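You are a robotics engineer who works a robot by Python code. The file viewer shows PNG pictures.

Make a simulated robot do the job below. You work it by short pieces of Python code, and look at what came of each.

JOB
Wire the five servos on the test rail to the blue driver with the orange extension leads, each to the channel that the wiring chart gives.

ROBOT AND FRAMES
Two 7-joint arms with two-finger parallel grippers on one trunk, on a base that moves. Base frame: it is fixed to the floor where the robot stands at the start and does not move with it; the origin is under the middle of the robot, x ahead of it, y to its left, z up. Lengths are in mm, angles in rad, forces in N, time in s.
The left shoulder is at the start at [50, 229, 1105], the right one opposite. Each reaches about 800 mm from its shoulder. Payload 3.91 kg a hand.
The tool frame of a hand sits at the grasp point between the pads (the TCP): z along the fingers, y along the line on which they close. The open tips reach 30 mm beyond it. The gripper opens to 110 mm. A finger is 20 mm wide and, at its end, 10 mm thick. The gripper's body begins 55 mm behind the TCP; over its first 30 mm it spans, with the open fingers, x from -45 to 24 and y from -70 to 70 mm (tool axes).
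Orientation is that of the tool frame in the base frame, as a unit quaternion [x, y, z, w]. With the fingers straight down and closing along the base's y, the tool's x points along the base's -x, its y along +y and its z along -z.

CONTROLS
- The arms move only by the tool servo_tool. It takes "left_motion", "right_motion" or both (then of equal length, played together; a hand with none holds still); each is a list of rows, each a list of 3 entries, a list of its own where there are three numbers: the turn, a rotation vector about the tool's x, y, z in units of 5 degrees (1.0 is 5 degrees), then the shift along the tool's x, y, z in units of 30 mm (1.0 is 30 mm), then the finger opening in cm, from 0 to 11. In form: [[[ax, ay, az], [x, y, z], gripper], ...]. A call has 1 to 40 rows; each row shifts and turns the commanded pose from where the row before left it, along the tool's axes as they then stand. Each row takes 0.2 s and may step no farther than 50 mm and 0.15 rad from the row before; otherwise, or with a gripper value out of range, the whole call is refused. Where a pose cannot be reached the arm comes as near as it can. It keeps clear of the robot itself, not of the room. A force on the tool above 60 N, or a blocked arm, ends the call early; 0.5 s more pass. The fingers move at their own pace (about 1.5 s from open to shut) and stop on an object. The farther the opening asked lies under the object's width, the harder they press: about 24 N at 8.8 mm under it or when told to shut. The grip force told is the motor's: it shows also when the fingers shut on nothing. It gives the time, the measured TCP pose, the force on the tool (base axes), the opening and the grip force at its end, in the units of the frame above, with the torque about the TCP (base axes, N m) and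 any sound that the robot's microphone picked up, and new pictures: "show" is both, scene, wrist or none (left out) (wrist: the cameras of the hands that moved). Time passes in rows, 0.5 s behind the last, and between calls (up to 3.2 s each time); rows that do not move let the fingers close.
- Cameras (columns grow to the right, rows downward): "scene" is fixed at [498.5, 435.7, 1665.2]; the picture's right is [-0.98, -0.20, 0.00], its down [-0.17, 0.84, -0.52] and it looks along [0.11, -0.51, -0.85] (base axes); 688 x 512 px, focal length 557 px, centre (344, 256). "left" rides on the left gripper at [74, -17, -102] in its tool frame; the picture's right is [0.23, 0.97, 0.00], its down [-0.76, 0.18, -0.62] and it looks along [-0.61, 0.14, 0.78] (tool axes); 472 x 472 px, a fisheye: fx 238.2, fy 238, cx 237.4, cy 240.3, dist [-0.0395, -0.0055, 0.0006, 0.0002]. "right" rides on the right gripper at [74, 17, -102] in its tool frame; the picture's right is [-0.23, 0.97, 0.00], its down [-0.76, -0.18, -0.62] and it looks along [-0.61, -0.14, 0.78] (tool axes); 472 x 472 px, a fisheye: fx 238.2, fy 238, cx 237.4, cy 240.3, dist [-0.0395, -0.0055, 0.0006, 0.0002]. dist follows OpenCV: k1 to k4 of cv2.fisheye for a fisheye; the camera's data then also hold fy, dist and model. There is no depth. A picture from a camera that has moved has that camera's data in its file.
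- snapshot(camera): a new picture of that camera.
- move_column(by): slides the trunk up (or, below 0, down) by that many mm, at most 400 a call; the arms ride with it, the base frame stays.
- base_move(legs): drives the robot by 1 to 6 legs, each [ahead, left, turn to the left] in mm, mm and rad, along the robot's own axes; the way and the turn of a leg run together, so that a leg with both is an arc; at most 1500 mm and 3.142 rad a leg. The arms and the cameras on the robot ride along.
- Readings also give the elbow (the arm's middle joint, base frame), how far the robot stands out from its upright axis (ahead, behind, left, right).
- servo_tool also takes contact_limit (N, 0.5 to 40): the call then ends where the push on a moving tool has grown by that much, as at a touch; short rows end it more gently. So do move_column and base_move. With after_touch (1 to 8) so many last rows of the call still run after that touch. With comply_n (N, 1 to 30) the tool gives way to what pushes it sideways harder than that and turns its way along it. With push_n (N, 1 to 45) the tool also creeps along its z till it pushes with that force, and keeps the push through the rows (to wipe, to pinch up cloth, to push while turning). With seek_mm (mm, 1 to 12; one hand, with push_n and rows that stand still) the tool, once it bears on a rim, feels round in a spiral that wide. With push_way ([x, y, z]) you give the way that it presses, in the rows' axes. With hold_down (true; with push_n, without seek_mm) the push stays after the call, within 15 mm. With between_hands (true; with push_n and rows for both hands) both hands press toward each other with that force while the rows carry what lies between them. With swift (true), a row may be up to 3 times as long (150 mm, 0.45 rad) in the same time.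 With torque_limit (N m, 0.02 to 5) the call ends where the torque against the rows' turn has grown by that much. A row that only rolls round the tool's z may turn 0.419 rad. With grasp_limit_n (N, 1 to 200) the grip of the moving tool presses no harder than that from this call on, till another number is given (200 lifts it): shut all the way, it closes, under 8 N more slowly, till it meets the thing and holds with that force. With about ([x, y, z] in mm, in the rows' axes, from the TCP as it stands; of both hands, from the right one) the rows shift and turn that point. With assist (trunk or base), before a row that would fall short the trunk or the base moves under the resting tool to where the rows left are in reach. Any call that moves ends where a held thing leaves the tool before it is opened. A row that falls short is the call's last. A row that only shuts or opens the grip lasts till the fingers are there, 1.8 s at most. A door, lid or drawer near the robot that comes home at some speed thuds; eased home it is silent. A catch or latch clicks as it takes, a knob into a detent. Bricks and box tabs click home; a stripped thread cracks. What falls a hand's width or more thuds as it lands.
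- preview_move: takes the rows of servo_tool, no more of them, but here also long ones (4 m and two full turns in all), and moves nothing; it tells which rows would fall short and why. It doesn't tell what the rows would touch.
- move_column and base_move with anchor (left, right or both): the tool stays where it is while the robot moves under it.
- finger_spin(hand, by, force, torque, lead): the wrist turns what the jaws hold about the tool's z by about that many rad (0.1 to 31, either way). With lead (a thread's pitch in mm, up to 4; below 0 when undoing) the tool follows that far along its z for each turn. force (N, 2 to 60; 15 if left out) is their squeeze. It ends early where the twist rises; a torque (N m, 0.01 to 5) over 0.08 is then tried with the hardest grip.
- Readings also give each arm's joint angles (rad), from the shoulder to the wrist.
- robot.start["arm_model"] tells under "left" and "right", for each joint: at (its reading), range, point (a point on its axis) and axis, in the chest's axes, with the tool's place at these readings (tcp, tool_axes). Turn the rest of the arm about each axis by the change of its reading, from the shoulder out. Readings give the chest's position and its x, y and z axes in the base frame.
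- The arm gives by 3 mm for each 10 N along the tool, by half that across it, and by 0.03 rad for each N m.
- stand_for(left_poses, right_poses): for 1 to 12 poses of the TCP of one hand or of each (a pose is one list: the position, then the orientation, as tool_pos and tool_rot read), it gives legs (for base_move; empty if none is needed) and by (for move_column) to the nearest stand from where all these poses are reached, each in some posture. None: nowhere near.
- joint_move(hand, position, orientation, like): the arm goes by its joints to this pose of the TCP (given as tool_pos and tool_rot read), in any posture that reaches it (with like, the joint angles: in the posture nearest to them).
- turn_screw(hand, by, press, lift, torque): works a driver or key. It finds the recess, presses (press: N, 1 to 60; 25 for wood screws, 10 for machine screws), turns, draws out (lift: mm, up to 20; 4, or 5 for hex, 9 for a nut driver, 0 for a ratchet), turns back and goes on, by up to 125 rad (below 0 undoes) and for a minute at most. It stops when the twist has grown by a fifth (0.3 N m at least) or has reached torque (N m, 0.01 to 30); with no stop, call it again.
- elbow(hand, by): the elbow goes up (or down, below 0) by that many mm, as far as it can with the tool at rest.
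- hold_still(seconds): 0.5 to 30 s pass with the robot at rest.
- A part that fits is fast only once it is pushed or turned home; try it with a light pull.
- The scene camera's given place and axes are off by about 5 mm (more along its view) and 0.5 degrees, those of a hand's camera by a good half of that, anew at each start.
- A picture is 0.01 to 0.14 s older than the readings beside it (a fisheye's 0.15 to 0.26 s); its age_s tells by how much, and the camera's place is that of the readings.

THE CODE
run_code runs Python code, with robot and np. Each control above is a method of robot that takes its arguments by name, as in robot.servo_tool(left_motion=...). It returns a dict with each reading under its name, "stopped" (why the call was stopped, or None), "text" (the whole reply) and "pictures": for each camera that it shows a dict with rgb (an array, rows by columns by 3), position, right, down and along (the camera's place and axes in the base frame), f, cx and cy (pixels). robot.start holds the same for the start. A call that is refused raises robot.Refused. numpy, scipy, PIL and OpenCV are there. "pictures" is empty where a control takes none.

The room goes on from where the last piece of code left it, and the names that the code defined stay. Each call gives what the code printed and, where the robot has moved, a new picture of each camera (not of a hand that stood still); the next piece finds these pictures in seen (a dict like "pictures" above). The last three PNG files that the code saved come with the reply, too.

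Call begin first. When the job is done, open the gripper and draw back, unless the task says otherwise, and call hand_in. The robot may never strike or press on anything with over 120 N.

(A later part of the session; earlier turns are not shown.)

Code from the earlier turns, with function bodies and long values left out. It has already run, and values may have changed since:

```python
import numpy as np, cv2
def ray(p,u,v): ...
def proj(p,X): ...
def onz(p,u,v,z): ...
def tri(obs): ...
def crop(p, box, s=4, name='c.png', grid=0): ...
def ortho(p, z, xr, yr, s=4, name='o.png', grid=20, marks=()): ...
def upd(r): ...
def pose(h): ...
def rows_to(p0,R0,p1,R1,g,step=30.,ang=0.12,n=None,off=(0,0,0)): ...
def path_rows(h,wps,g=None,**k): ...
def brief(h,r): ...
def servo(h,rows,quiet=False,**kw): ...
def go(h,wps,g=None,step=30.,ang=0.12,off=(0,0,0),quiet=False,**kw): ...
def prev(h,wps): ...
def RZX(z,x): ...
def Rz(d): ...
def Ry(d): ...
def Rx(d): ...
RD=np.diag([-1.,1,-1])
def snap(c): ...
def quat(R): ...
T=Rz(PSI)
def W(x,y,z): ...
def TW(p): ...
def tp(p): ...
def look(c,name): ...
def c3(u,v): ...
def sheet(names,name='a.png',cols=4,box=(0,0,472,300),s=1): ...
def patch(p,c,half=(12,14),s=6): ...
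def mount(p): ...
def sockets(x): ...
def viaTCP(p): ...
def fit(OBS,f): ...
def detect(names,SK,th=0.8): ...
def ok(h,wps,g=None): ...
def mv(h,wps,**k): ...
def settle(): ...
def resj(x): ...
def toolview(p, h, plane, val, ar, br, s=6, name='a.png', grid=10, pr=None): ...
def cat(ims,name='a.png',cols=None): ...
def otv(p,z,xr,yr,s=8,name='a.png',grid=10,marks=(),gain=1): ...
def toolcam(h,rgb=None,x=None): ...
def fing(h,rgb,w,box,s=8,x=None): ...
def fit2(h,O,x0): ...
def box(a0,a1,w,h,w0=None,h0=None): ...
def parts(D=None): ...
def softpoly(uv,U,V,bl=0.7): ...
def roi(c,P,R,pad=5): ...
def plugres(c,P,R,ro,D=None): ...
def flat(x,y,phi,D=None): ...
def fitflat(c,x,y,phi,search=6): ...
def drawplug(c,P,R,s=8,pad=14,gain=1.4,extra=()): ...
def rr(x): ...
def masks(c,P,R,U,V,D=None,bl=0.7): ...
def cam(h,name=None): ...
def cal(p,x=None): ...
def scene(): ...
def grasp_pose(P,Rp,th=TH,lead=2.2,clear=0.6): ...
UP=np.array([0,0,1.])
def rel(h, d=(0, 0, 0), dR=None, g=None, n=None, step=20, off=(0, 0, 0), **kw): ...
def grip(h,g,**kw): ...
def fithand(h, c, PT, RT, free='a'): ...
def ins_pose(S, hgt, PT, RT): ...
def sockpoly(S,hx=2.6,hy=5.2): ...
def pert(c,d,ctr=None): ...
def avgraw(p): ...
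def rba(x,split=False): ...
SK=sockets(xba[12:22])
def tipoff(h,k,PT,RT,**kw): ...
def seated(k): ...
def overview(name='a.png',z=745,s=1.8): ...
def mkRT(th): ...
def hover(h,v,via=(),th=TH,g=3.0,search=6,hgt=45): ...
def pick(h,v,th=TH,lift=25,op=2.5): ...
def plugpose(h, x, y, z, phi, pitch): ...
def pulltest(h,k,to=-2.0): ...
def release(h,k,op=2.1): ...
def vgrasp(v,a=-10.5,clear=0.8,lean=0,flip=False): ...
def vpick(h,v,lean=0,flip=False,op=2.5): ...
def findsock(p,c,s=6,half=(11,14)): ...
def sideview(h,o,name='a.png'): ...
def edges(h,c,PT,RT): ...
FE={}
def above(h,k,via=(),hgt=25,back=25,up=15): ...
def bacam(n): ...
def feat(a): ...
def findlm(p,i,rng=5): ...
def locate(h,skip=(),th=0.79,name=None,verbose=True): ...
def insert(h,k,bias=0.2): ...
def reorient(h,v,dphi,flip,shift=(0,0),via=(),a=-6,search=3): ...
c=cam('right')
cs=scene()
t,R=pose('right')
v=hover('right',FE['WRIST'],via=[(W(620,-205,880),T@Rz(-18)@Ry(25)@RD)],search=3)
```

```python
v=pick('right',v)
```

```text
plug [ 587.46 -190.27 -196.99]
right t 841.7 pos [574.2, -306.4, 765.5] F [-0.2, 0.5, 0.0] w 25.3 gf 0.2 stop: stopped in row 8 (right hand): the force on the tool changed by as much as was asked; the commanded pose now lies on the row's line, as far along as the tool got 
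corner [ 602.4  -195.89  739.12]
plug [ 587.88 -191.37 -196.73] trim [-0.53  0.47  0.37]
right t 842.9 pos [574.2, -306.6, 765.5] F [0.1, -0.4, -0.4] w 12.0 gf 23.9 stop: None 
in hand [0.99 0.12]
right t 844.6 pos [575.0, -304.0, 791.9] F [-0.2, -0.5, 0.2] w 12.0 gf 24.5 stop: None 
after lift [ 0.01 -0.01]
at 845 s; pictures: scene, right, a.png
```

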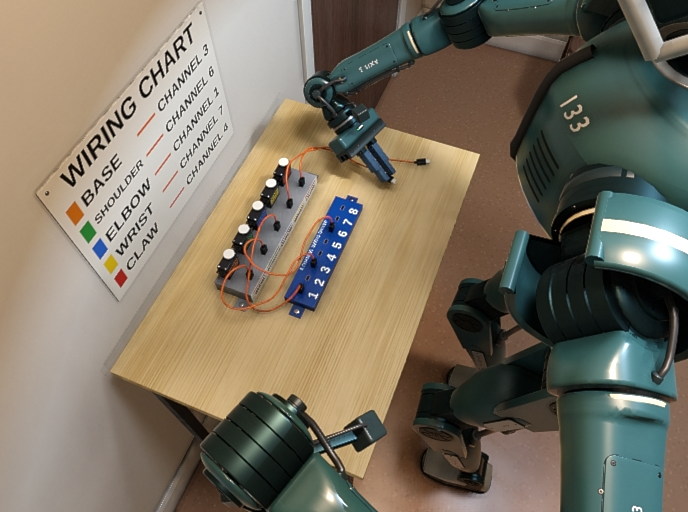

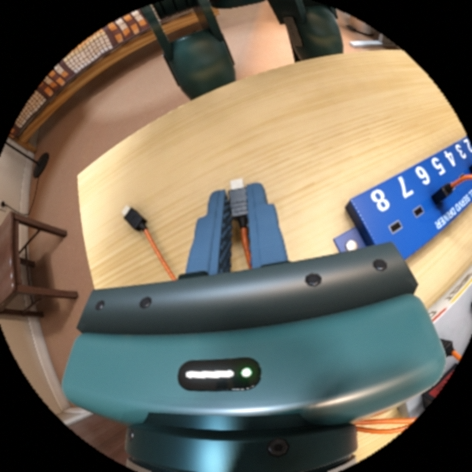

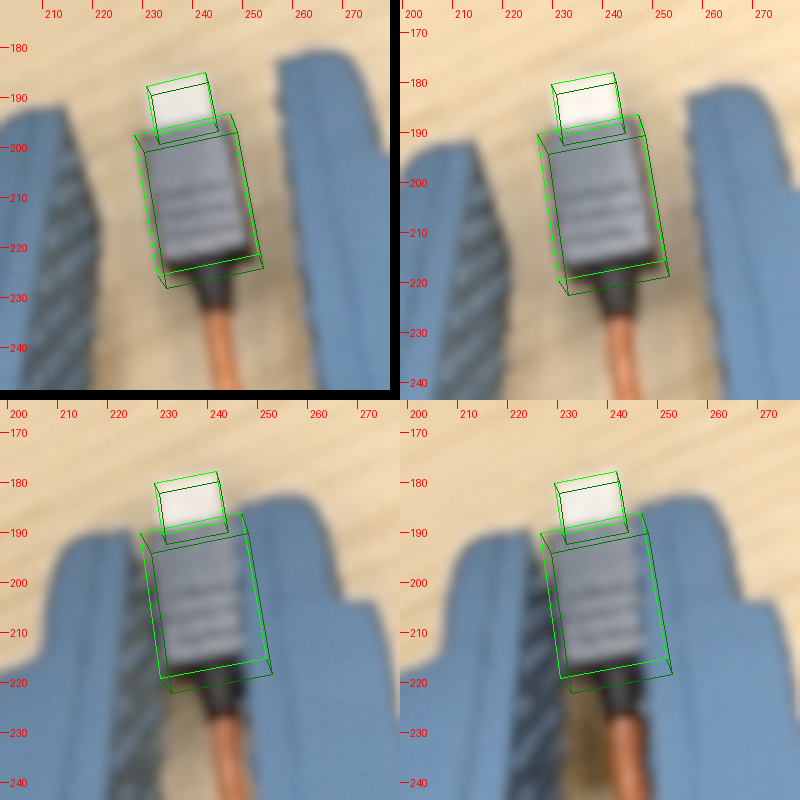

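```python
mv('right',[plugpose('right',595,-185,830,165,20),plugpose('right',610,-150,880,172,55),plugpose('right',615,-100,900,180,85)],step=12,ang=0.07,contact_limit=4)
r=upd(robot.move_column(by=-65,contact_limit=4)); print(r['chest position'],r['right_tool_pos'],r['stopped'])
e=above('right',6)
```

```text
right t 853.4 pos [568.5, -202.5, 935.5] F [0.1, 0.2, 0.4] w 12.0 gf 23.7 stop: None 
   err [0.52 0.13 0.61] deg [-0.08  0.47  0.01] q [1.279, 0.613, -1.817, 2.314, -2.585, 1.562, -1.346] elb [454.6, -479.4, 1141.9]
[225.9, -41.0, 1156.7] [568.8, -202.9, 871.4] None
right t 859.8 pos [615.8, -179.2, 821.0] F [0.0, -0.8, 0.0] w 11.9 gf 24.8 stop: None 
   err [-0.91 -0.09 -2.02] deg [ 0.   -0.32 -0.2 ] q [1.225, 0.478, -1.892, 2.079, -2.754, 1.466, -1.304] elb [473.4, -443.9, 1053.3]
 locate right s2 s4 s5 s7 s8 d1 d2 d3 d4 d5 d6 d7 d8 med 0.07 rms 0.21 vs reading [-0.72 -0.47  1.43]
 tip-S [-1.14 -0.85 24.45] rot err deg [ 0.06 -0.34 -0.29]
at 860 s; pictures: scene, right, left, a.png
```

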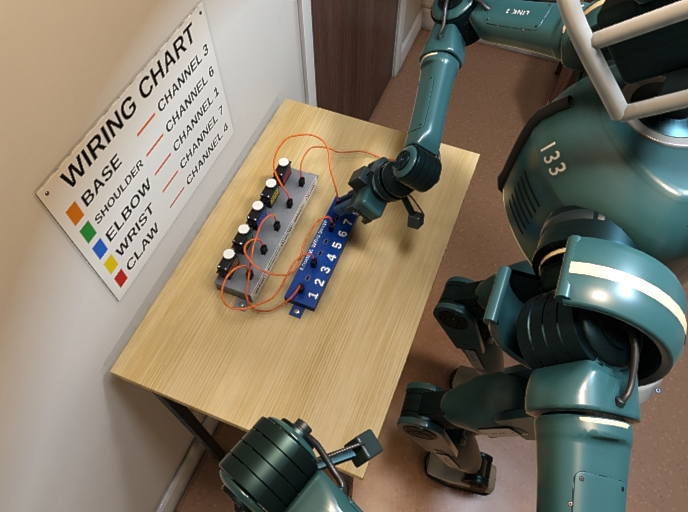

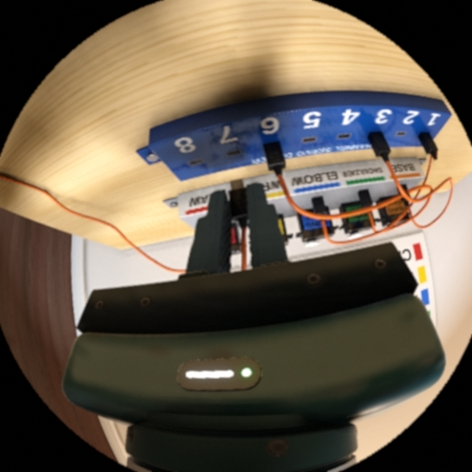

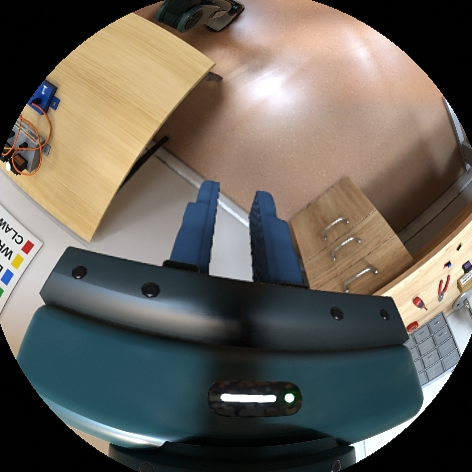

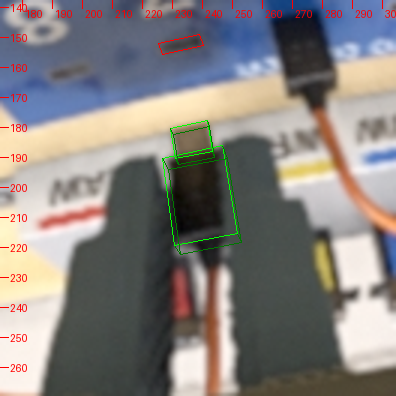

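```python
r=upd(robot.elbow(hand='right',by=60)); print(r['right_joint angles'],r['right_elbow'],r['stopped']); settle()
assert ok('right',[(pose('right')[0]-UP*38,None)])
if insert('right',6,bias=0.4): print(pulltest('right',6))
```

```text
[1.463, 0.375, -2.14, 2.079, -2.653, 1.361, -1.08] [505.4, -424.2, 1114.8] None
 tip-S [-1.19 -0.77 24.49] rot err deg [ 0.1  -0.32 -0.26]
 locate right s2 s4 s5 d1 d2 d3 d4 d5 d6 d7 d8 med 0.07 rms 0.10 vs reading [-0.63 -0.84 -0.79]
 tip-S [0.59 0.4  6.82] rot err deg [ 0.14 -0.31 -0.17]
 tip-S [1.03 0.47 3.59] rot err deg [ 0.18 -0.29 -0.12]
 tip-S [-0.09  0.19  3.65] rot err deg [ 0.17 -0.24 -0.12]
right t 869.3 pos [616.6, -179.1, 794.6] F [0.8, -0.2, -0.5] w 11.9 gf 24.4 stop: stopped in row 15 (right hand): the force on the tool changed by as much as was asked; the commanded pose now lies on the row's line, as far along as the tool got 
 tip-S [ 0.75 -0.21 -3.48] rot err deg [ 0.05 -0.23 -0.17]
right t 873.5 pos [617.7, -179.1, 789.1] F [-2.5, -1.2, 10.5] w 12.0 gf 24.1 stop: None SOUND [('heard', 'snap')]
 tip-S [ 0.94  0.16 -8.77] rot err deg [-0.06 -0.84 -0.26]
snap True depth -8.772379037869996
  Fz 8.5   Fz 4.2   Fz -0.2   Fz 0.3   Fz -3.3 
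 tip-S [ 0.89  0.18 -8.72] rot err deg [-0.   -0.1  -0.15]
(-3.3, np.float64(-8.71623049842924))
at 880 s; pictures: scene, right, a.png
```

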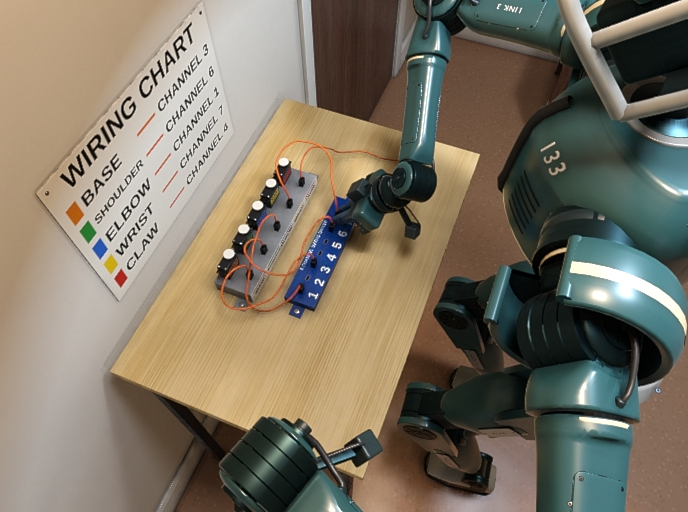

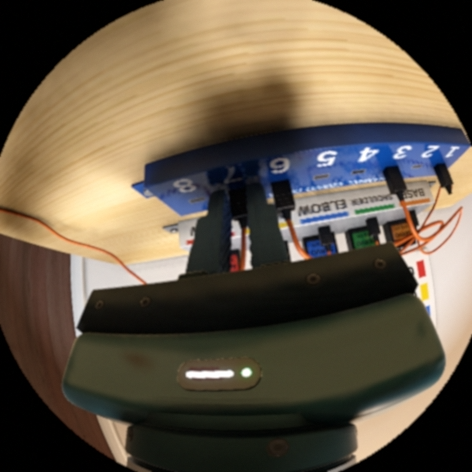

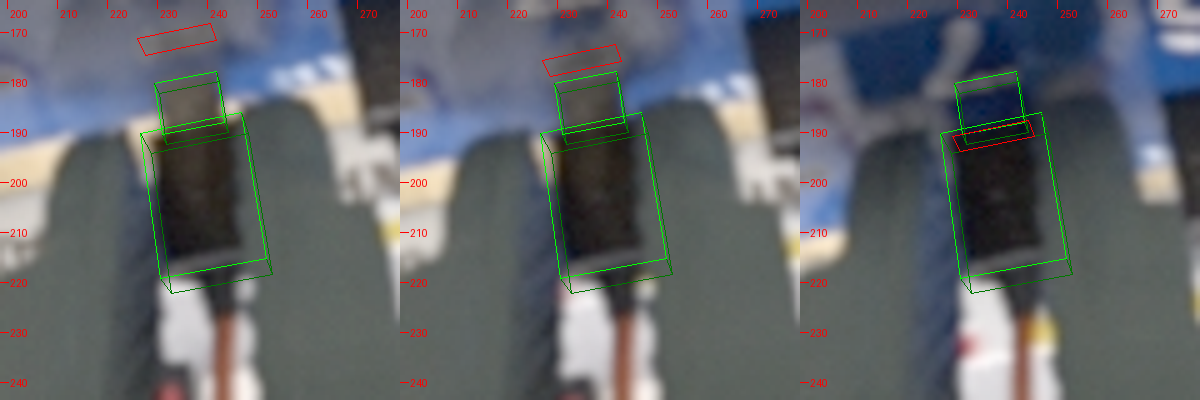

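```python
release('right',6,op=1.85)
mv('right',[(W(570,-70,880),T@Ry(-20)@RD),(W(560,-150,940),T@Rz(-20)@Ry(-20)@RD)],quiet=True,step=15); settle(); c=cam('right')
mv('right',[(W(560,-330,960),T@Rz(-20)@Ry(-20)@RD),(W(620,-330,900),T@Rz(30)@Ry(-25)@RD)],quiet=True); settle(); c2=cam('right')
cs=scene(); cat([crop(cs,(240,100,440,270),4,None),crop(c2,(150,60,400,260),4,None)])
```

```text
right t 880.5 pos [618.6, -179.0, 789.7] F [0.0, 0.4, -1.0] w 18.7 gf 0.0 stop: None 
right t 883.4 pos [588.1, -174.2, 826.7] F [0.3, -0.1, 0.1] w 18.7 gf 0.0 stop: None 
 locate right s2 s4 s5 s8 d1 d2 d3 d4 d5 d6 d7 d8 med 0.06 rms 0.13 vs reading [-1.37  0.43  0.44]
PREVIEW: right hand would fall short: row 3 (row 3: joint 4 at its end (1 is at the shoulder); short by 36.0 mm and 0.0 rad; another posture of the arm reaches the last pose; with assist the robot looks for a place from which the rows are in reach)
Traceback (most recent call last):
  File "code101", line 4, in <module>
    mv('right',[(W(560,-330,960),T@Rz(-20)@Ry(-20)@RD),(W(620,-330,900),T@Rz(30)@Ry(-25)@RD)],quiet=True); settle(); c2=cam('right')
    ~~^^^^^^^^^^^^^^^^^^^^^^^^^^^^^^^^^^^^^^^^^^^^^^^^^^^^^^^^^^^^^^^^^^^^^^^^^^^^^^^^^^^^^^^^^^^^^^^^^^^
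  File "code15", line 19, in mv
    if not ok(h,wps): raise RuntimeError('not in reach')
                      ^^^^^^^^^^^^^^^^^^^^^^^^^^^^^^^^^^
RuntimeError: not in reach
at 887 s; pictures: scene, right, b.png
```

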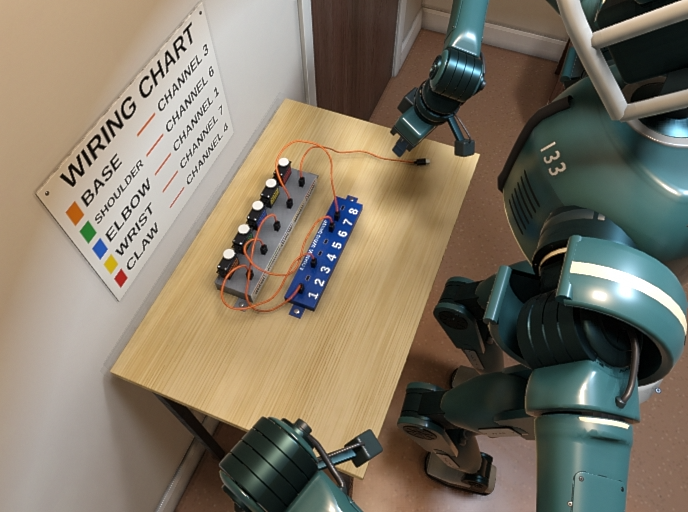

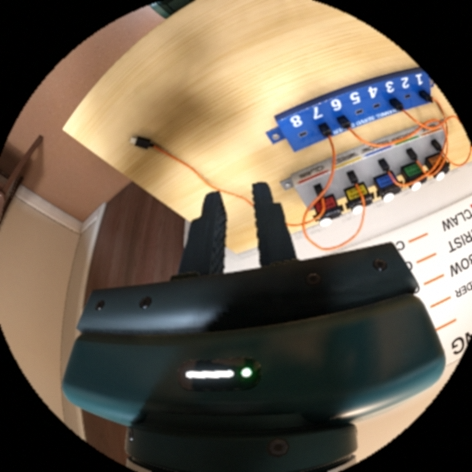

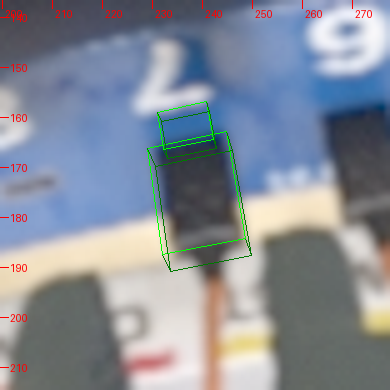

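```python
mv('right',[(W(590,-170,930),T@Rz(-30)@RD)],quiet=True)
r=upd(robot.move_column(by=60)); print(r['chest position'])
FE['CLAW']=reorient('right',FE['CLAW']-[0,0,360],-62,True,shift=(5,50),via=[(W(580,-250,930),T@Rz(-100)@RD)])
```

```text
[224.7, -41.1, 1214.3]
[ 543.95 -285.77 -155.02]
tip z 740.4000599730721
right t 900.5 pos [490.4, -376.3, 770.4] F [-0.6, -0.2, -0.2] w 11.9 gf 18.3 stop: None 
now [ 551.31 -220.46 -181.2 ]
at 909 s; pictures: scene, right, left, a.png
```

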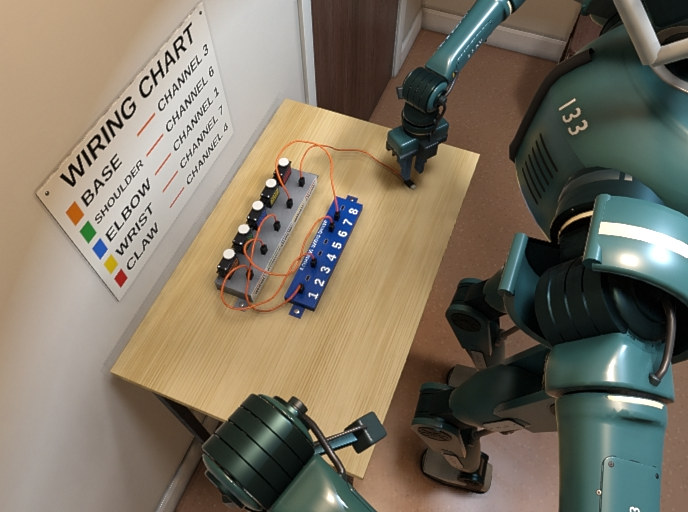

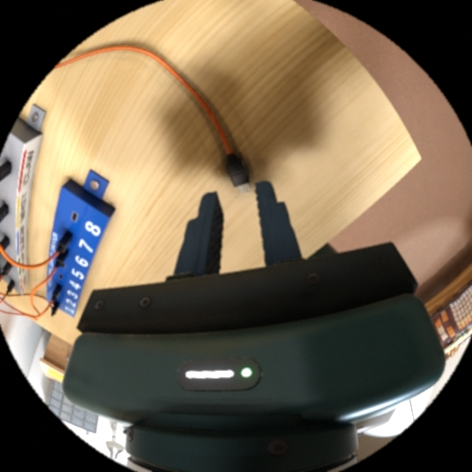

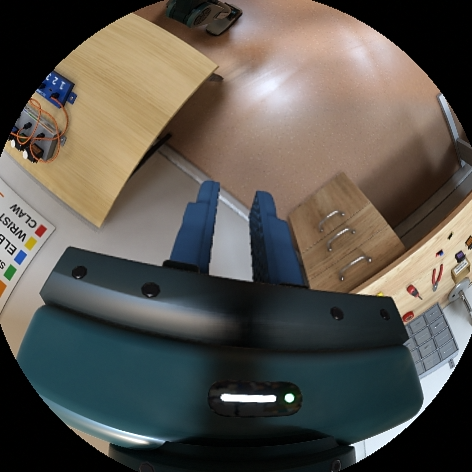

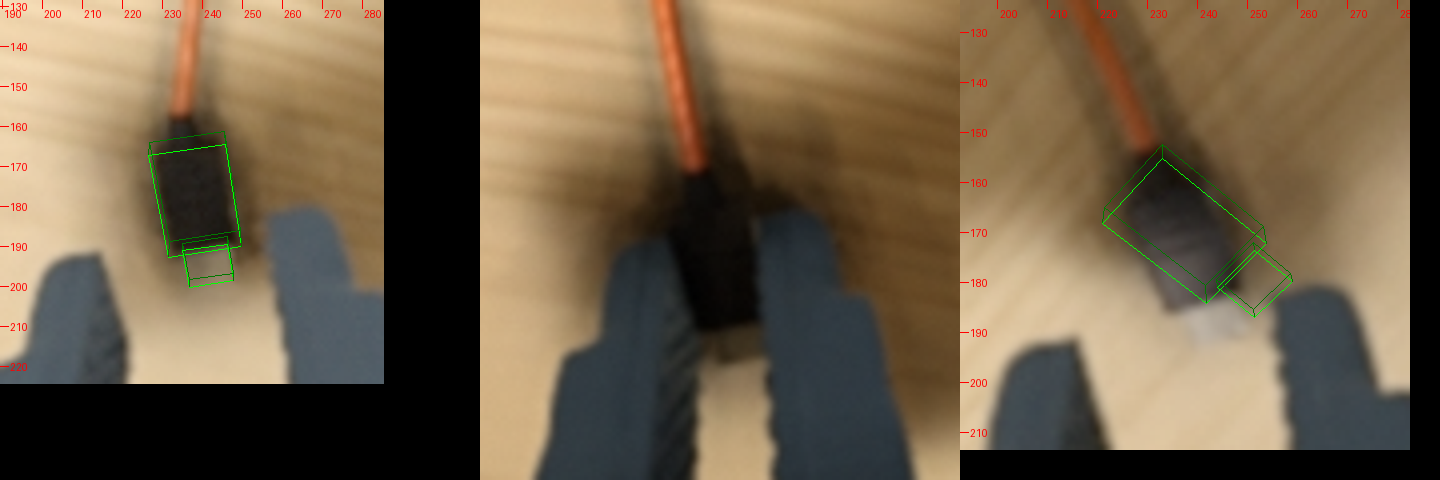

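```python
c=cam('right'); a=TW(onz(c,241,184,746.8)); b=TW(onz(c,228.5,153,744)); print(a,b,np.degrees(np.arctan2(*(a-b)[1::-1])))
FE['CLAW']=np.array([a[0],a[1],np.degrees(np.arctan2(*(a-b)[1::-1]))])
t,R=pose('right')
mv('right',[(t+UP*90,R),(W(570,-250,910),T@Rz(-115)@RD),(W(580,-240,910),T@Rz(-24)@RD)],quiet=True)
v=hover('right',FE['CLAW'],via=[(W(585,-232,880),T@Rz(-24)@Ry(25)@RD)],search=3)
```

```text
[ 552.02 -213.34  746.8 ] [ 575.07 -226.29  744.  ] 150.6701960373435
right t 918.0 pos [532.7, -326.8, 810.5] F [0.4, 0.1, 0.6] w 29.9 gf 0.0 stop: None 
   err [ 1.93  0.36 -1.45] deg [0.15 0.21 0.15] q [1.077, 0.71, -1.751, 1.187, -0.993, 1.536, -2.325] elb [413.6, -498.4, 1098.1]
plug [ 550.67 -211.72  149.82]
at 919 s; pictures: scene, right, a.png
```

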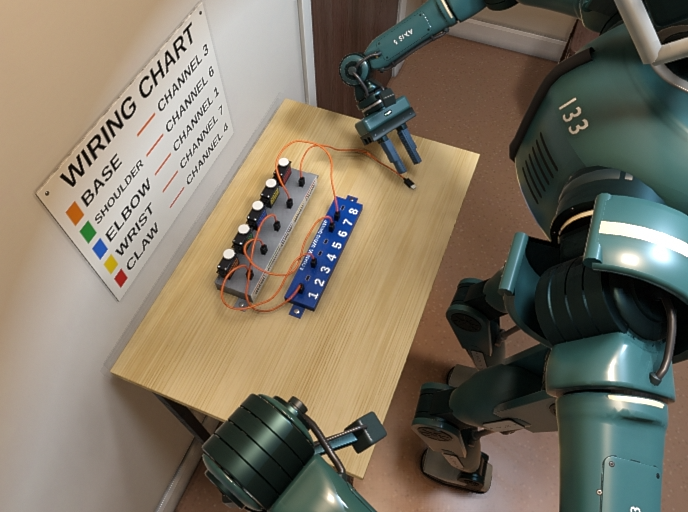

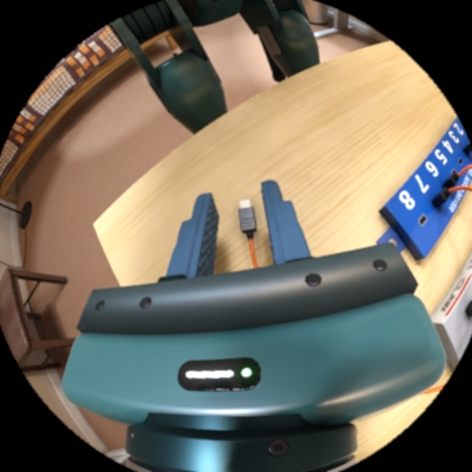

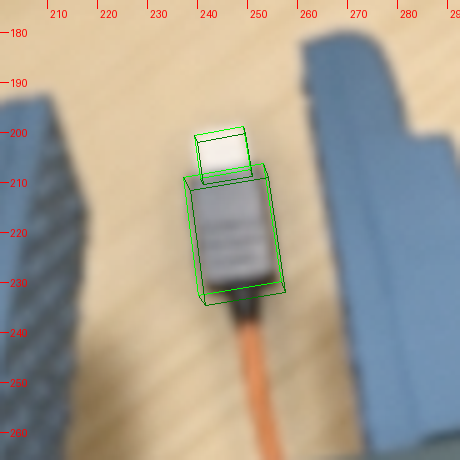

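```python
v=pick('right',v)
```

```text
plug [ 550.11 -212.38  148.84]
right t 923.1 pos [527.7, -325.6, 766.4] F [-0.3, 0.8, -0.2] w 25.1 gf 0.1 stop: stopped in row 10 (right hand): the force on the tool changed by as much as was asked; the commanded pose now lies on the row's line, as far along as the tool got 
corner [ 561.88 -219.05  739.94]
plug [ 549.18 -211.58  149.62] trim [0.14 0.35 0.29]
right t 924.3 pos [528.7, -327.0, 767.3] F [0.0, 1.0, -0.7] w 12.1 gf 23.9 stop: None 
in hand [1.23 0.29]
right t 926.0 pos [527.6, -326.1, 792.8] F [0.8, 0.2, -0.1] w 12.1 gf 23.5 stop: None 
after lift [0.02 0.03]
at 927 s; pictures: scene, right, a.png
```

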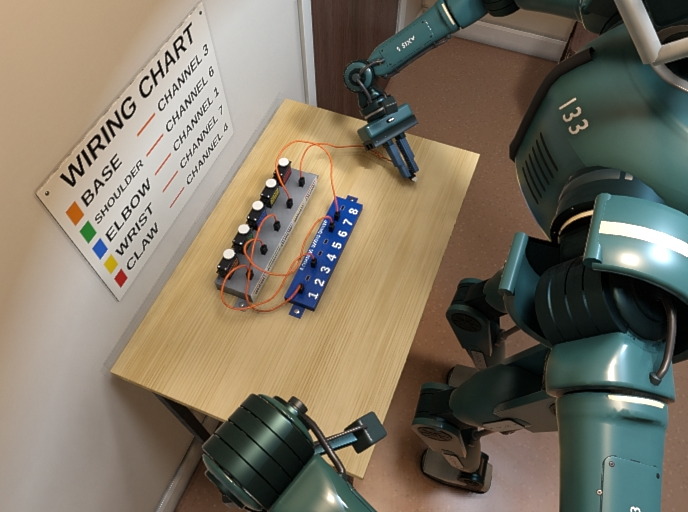

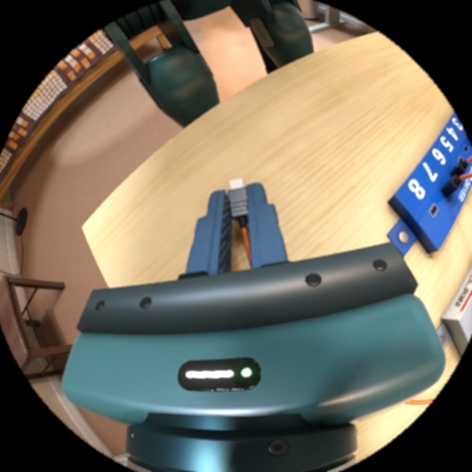

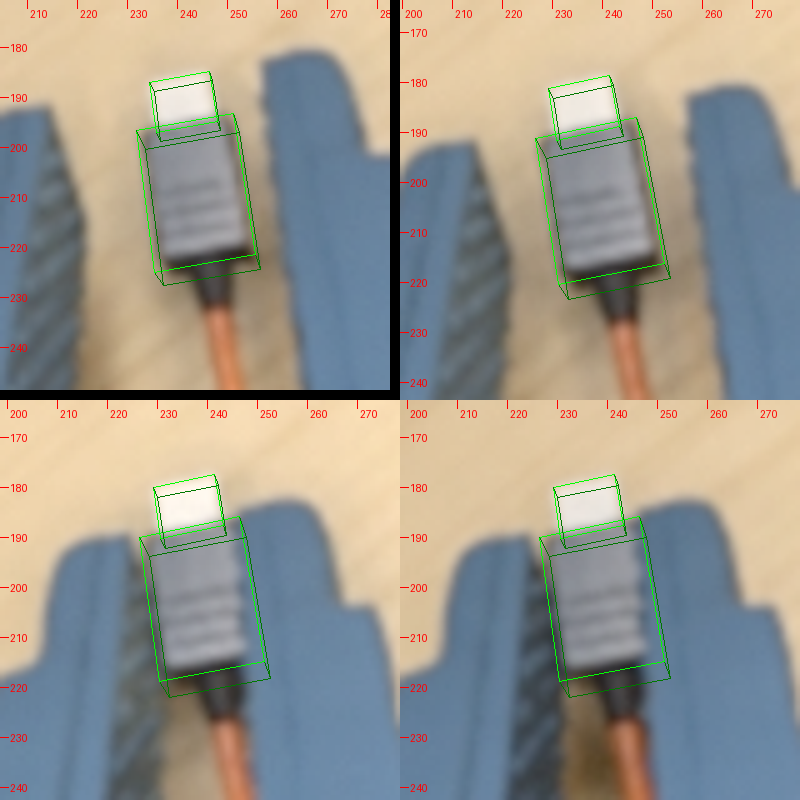

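```python
mv('right',[plugpose('right',570,-205,830,155,25),plugpose('right',605,-170,900,170,65),plugpose('right',635,-110,940,180,82),plugpose('right',640,-40,940,180,85)],step=12,ang=0.07,contact_limit=3); settle()
cs=scene(); crop(cs,(220,100,420,320),4,'a.png');
```

```text
right t 939.1 pos [605.0, -147.5, 973.1] F [0.0, 0.3, 0.0] w 12.1 gf 24.1 stop: None 
   err [ 1.83  0.27 -2.02] deg [-0.09 -0.   -0.1 ] q [1.501, 0.382, -1.824, 2.182, -2.342, 1.55, -1.255] elb [507.1, -425.8, 1195.3]
at 940 s; pictures: scene, right, a.png
```

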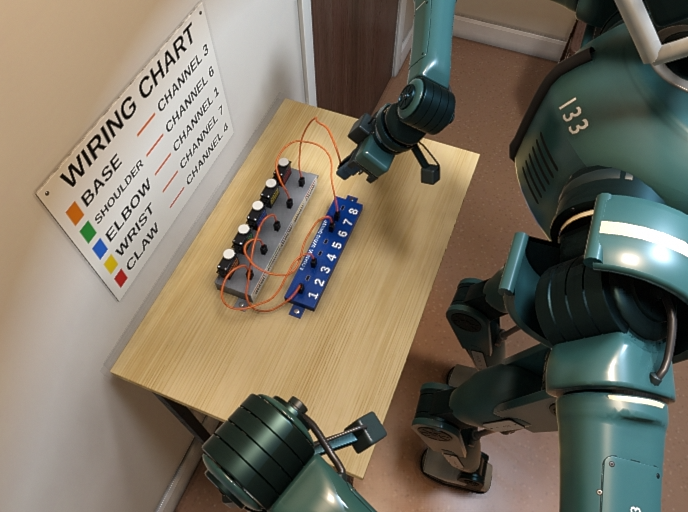

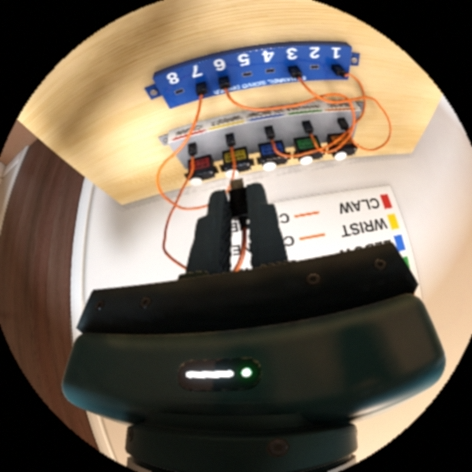

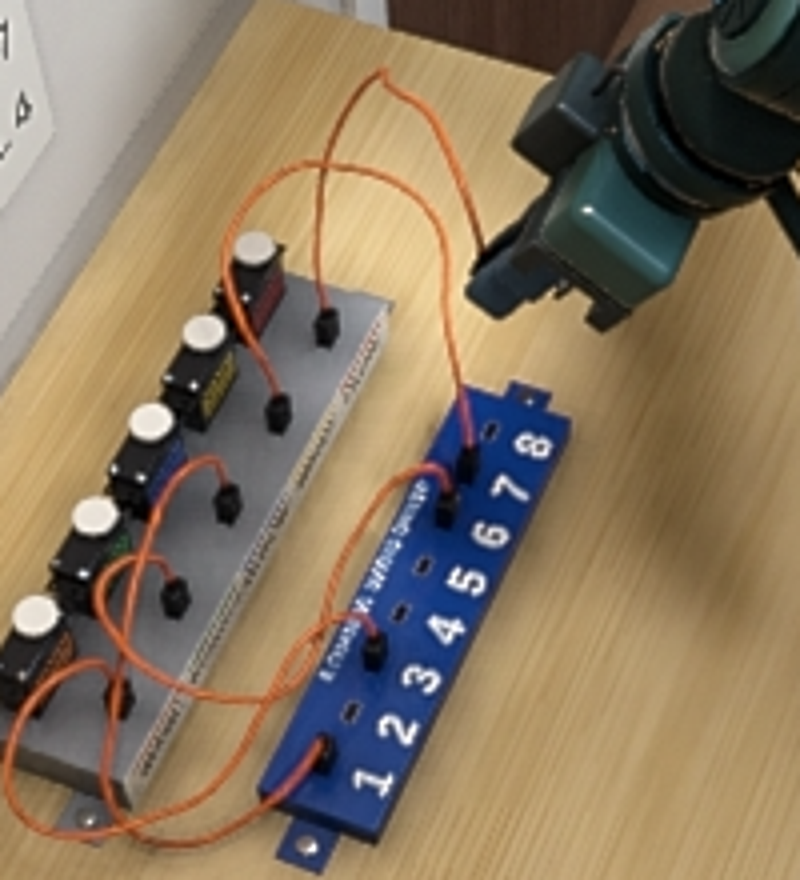

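```python
mv('right',[plugpose('right',635,19,925,180,88),plugpose('right',628,19,890,180,90)],step=12,ang=0.07,contact_limit=3)
r=upd(robot.move_column(by=-55,contact_limit=3)); print(r['chest position'],r['right_tool_pos'],r['stopped'])
e=above('right',3,back=32,up=5)
```

```text
right t 944.0 pos [598.7, -88.6, 922.6] F [0.3, 0.3, -0.7] w 12.1 gf 24.1 stop: None 
   err [-0.06 -1.54 -0.62] deg [-0.03 -0.18  0.27] q [1.388, 0.136, -1.937, 2.032, -2.522, 1.6, -1.101] elb [525.0, -350.0, 1158.2]
[225.5, -41.3, 1166.0] [597.4, -87.9, 868.5] None
right t 949.6 pos [632.8, -93.8, 823.4] F [0.3, 0.0, -0.3] w 12.1 gf 24.0 stop: None 
   err [ 0.78 -0.49  0.15] deg [ 0.01 -0.22  0.15] q [1.33, 0.138, -1.998, 1.854, -2.595, 1.445, -1.148] elb [521.5, -352.7, 1084.0]
 locate right s2 s4 s8 d1 d2 d3 d4 d5 d6 d7 d8 med 0.06 rms 0.11 vs reading [-0.44 -0.55 -0.87]
 tip-S [ 0.2  -0.96 24.51] rot err deg [ 0.02 -0.08  0.16]
at 950 s; pictures: scene, right, left, a.png
```

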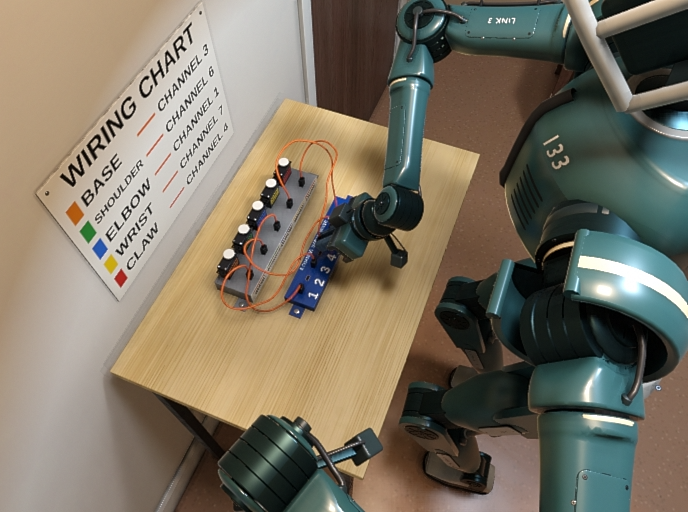

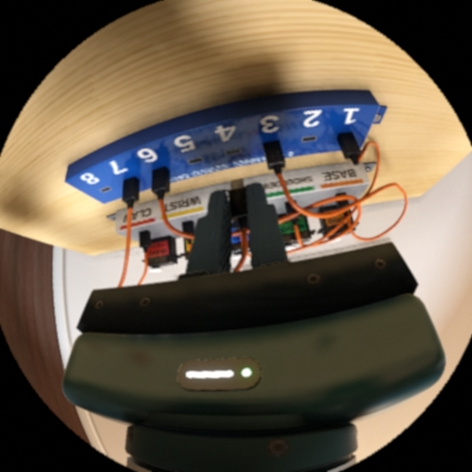

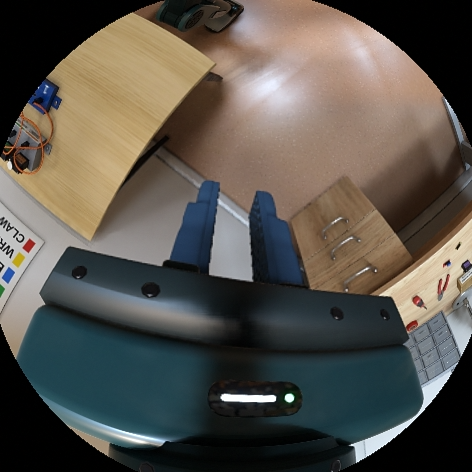

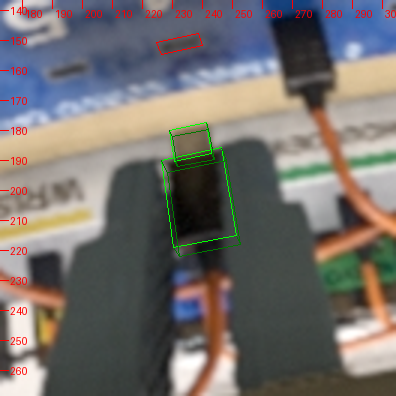

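```python
assert ok('right',[(pose('right')[0]-UP*38,None)])
if insert('right',3,bias=0.5): print(pulltest('right',3))
```

```text
tip-S [ 0.2  -0.96 24.51] rot err deg [ 0.02 -0.08  0.16]
 locate right s2 s5 s8 d1 d2 d3 d4 d5 d6 d7 d8 med 0.06 rms 0.20 vs reading [-0.77 -0.91 -1.09]
 tip-S [-1.08 -0.12  6.88] rot err deg [-0.01 -0.06  0.09]
 tip-S [0.65 0.31 4.53] rot err deg [ 0.02 -0.05  0.15]
right t 956.4 pos [633.3, -93.2, 797.1] F [-0.1, -0.6, 1.4] w 12.1 gf 24.0 stop: stopped in row 16 (right hand): the force on the tool changed by as much as was asked; the commanded pose now lies on the row's line, as far along as the tool got 
 tip-S [ 0.59  0.39 -2.46] rot err deg [ 0.12  0.4  -0.09]
right t 961.1 pos [633.9, -93.7, 788.0] F [-3.6, -4.9, 13.6] w 12.1 gf 24.4 stop: None SOUND [('heard', 'snap')]
 tip-S [ 0.72  0.1  -8.86] rot err deg [-0.06 -0.53 -0.33]
snap True depth -8.856272504846629
  Fz 8.7   Fz 2.0   Fz 2.5   Fz 0.3   Fz 0.4   Fz -0.5   Fz -1.5   Fz -4.4 
 tip-S [ 0.54  0.09 -8.76] rot err deg [-0.1   0.56 -0.13]
(-4.4, np.float64(-8.761740713509539))
at 970 s; pictures: scene, right, a.png
```

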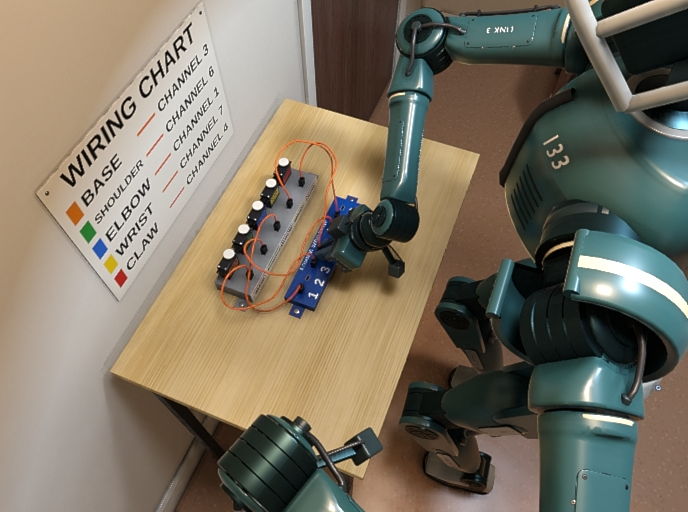

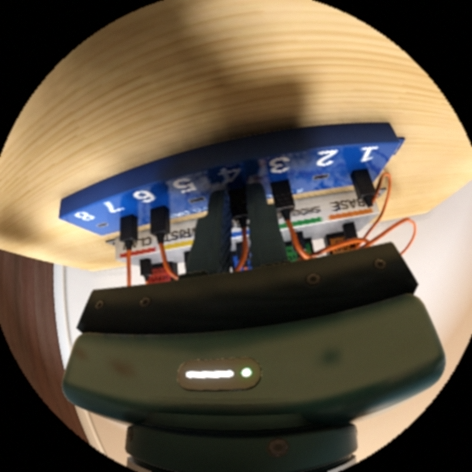

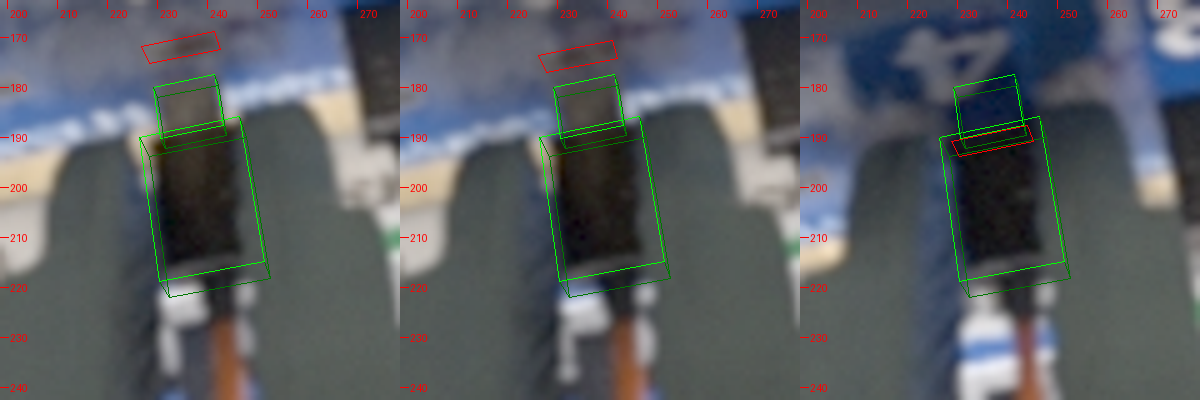

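```python
release('right',3,op=1.85)
mv('right',[(W(570,19,880),T@Ry(-20)@RD),(W(560,-80,960),T@Rz(-10)@RD)],quiet=True,step=15)
mv('right',[(W(580,-260,1000),T@Rz(-20)@RD),(W(500,-450,1030),T@Rz(-35)@RD)],quiet=True)
mv('left',[(W(590,250,980),T@RD),(W(590,60,900),T@Rz(-8)@Ry(-15)@RD),(W(605,15,865),T@Rz(-8)@Ry(-25)@RD)],g=9.0,quiet=True); settle()
c,t,R=locate('left',name='fin1')
cat([drawplug(c,*seated(k),pad=8,gain=1.9).resize((280,280)) for k in(8,9,10,11,12,0,2,3,5,6)],'a.png',5)
crop(c,(60,30,420,270),4,'b.png');
```

```text
right t 970.7 pos [633.1, -92.7, 789.6] F [-0.6, -0.8, 0.9] w 18.9 gf 0.1 stop: None 
right t 973.6 pos [604.5, -86.7, 829.1] F [0.2, 0.6, 0.5] w 18.9 gf 0.1 stop: None 
 locate right s2 s5 s8 d1 d2 d3 d4 d5 d6 d7 d8 med 0.07 rms 0.12 vs reading [-0.99 -0.02  0.19]
 locate left s2 s5 s8 d1 d2 d3 d4 d5 d6 d7 d8 med 0.03 rms 0.05 vs reading [-0.84  0.36 -0.96]
at 985 s; pictures: scene, right, left, a.png, b.png
```

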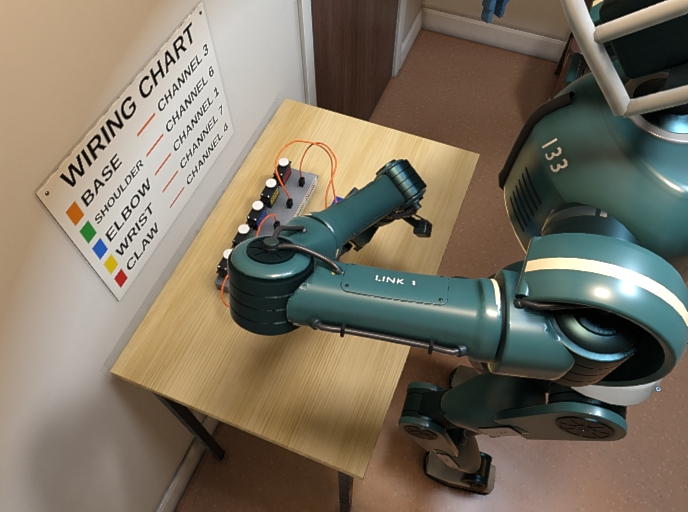

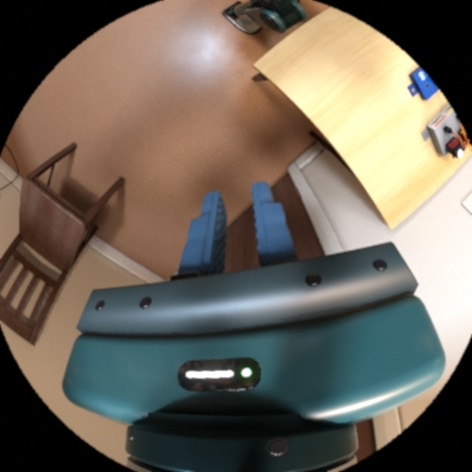

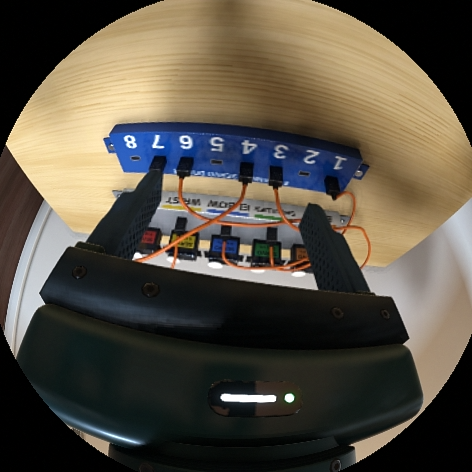

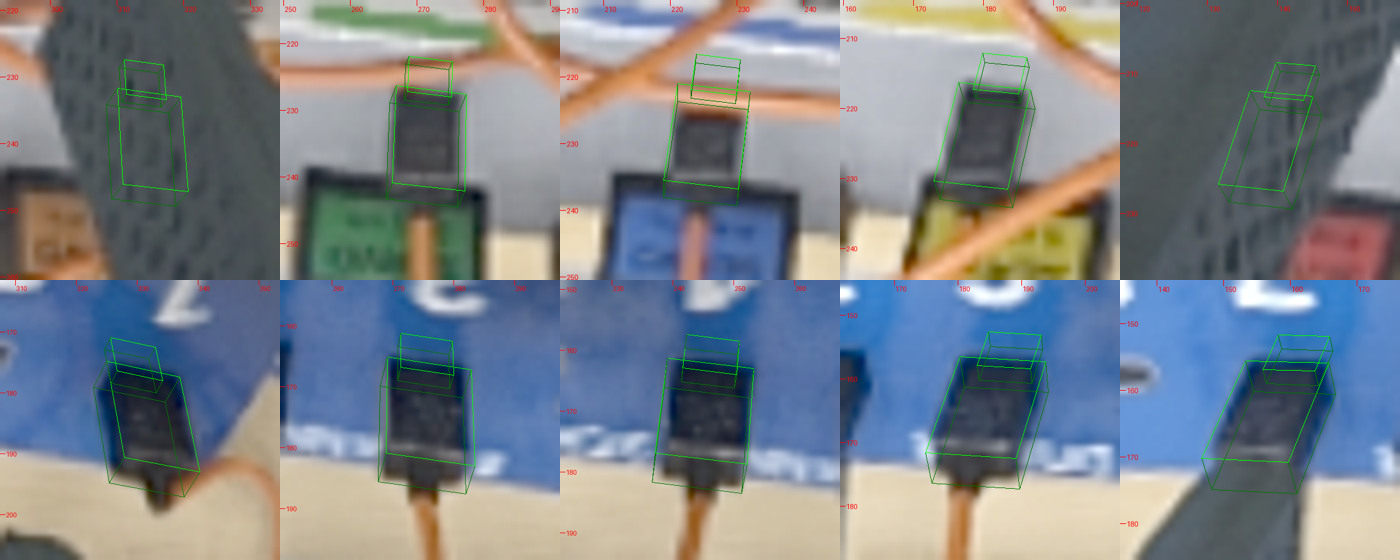

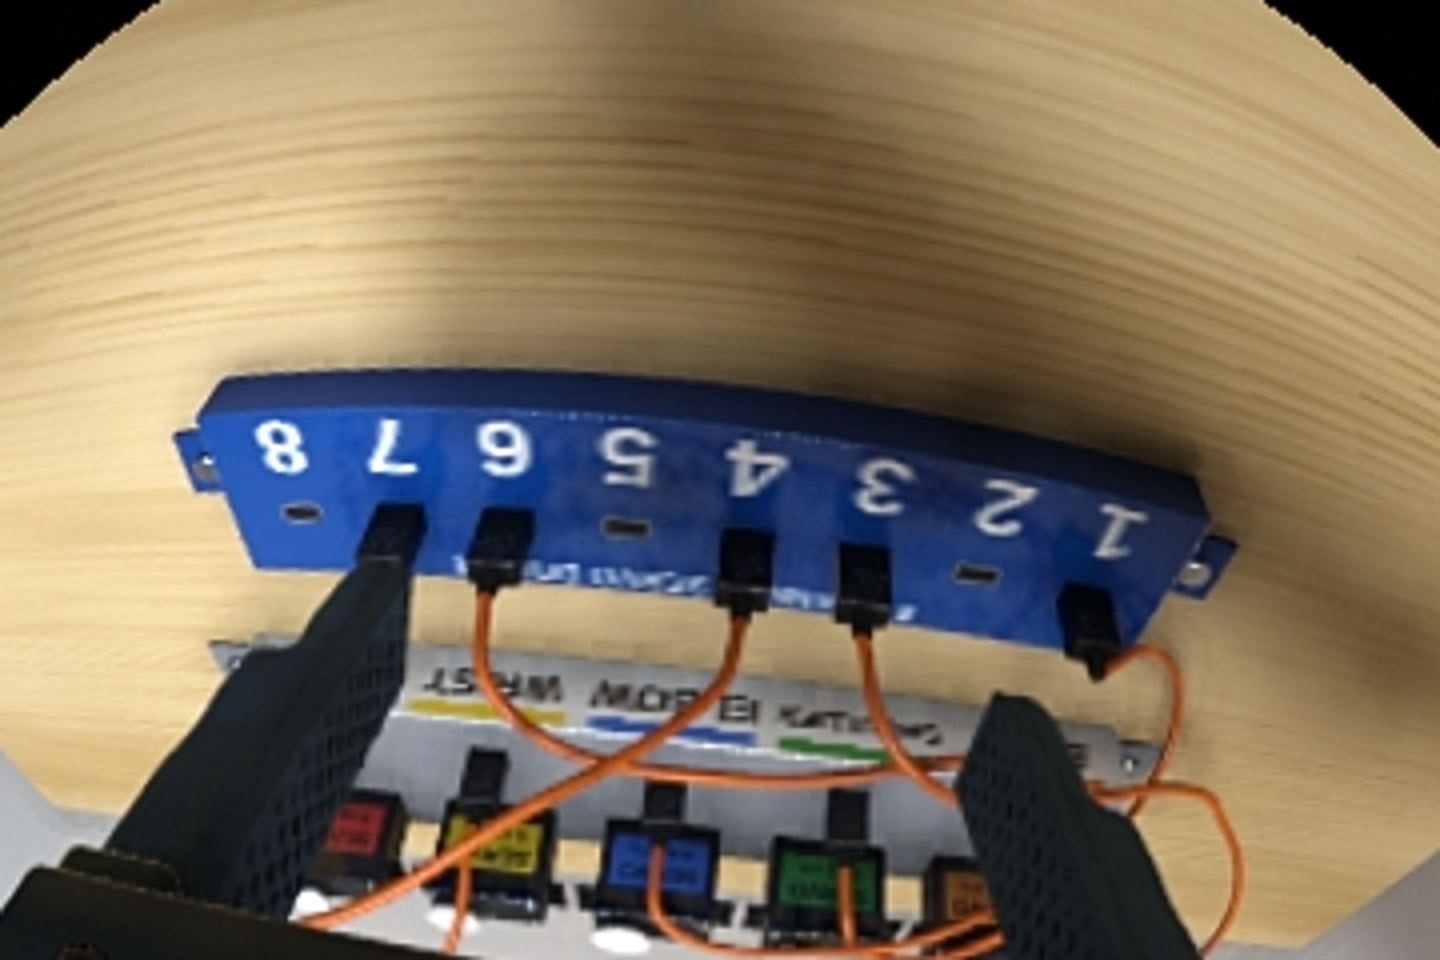

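```python
grip('left',1.0); settle(); c,t,R=locate('left',name='fin2')
ims=[drawplug(c,*seated(k),pad=8,gain=1.9).resize((280,280)) for k in(8,12,6)]
mv('left',[(W(600,175,860),T@Rz(-8)@Ry(-25)@RD),(W(625,190,830),T@Rz(-20)@Ry(-25)@RD)],quiet=True,step=15); settle()
c,t,R=locate('left',name='fin3'); ims+=[drawplug(c,*seated(k),pad=8,gain=1.9).resize((280,280)) for k in(8,0)]
cat(ims,'a.png'); uv=proj(c,W(*SK[0])+UP*25).astype(int); crop(c,(uv[0]-60,uv[1]-60,uv[0]+120,uv[1]+90),6,'b.png');
```

```text
left t 986.5 pos [596.8, -92.0, 864.5] F [-0.4, 0.2, -0.7] w 10.2 gf 0.0 stop: None 
 locate left s2 s5 s8 d1 d2 d3 d4 d5 d6 d7 d8 med 0.04 rms 0.05 vs reading [-0.86  0.43 -0.97]
 locate left s2 s5 s8 d1 d2 d3 d4 d5 d6 d7 d8 med 0.04 rms 0.08 vs reading [-0.5  -0.72 -1.26]
at 991 s; pictures: scene, left, a.png, b.png
```

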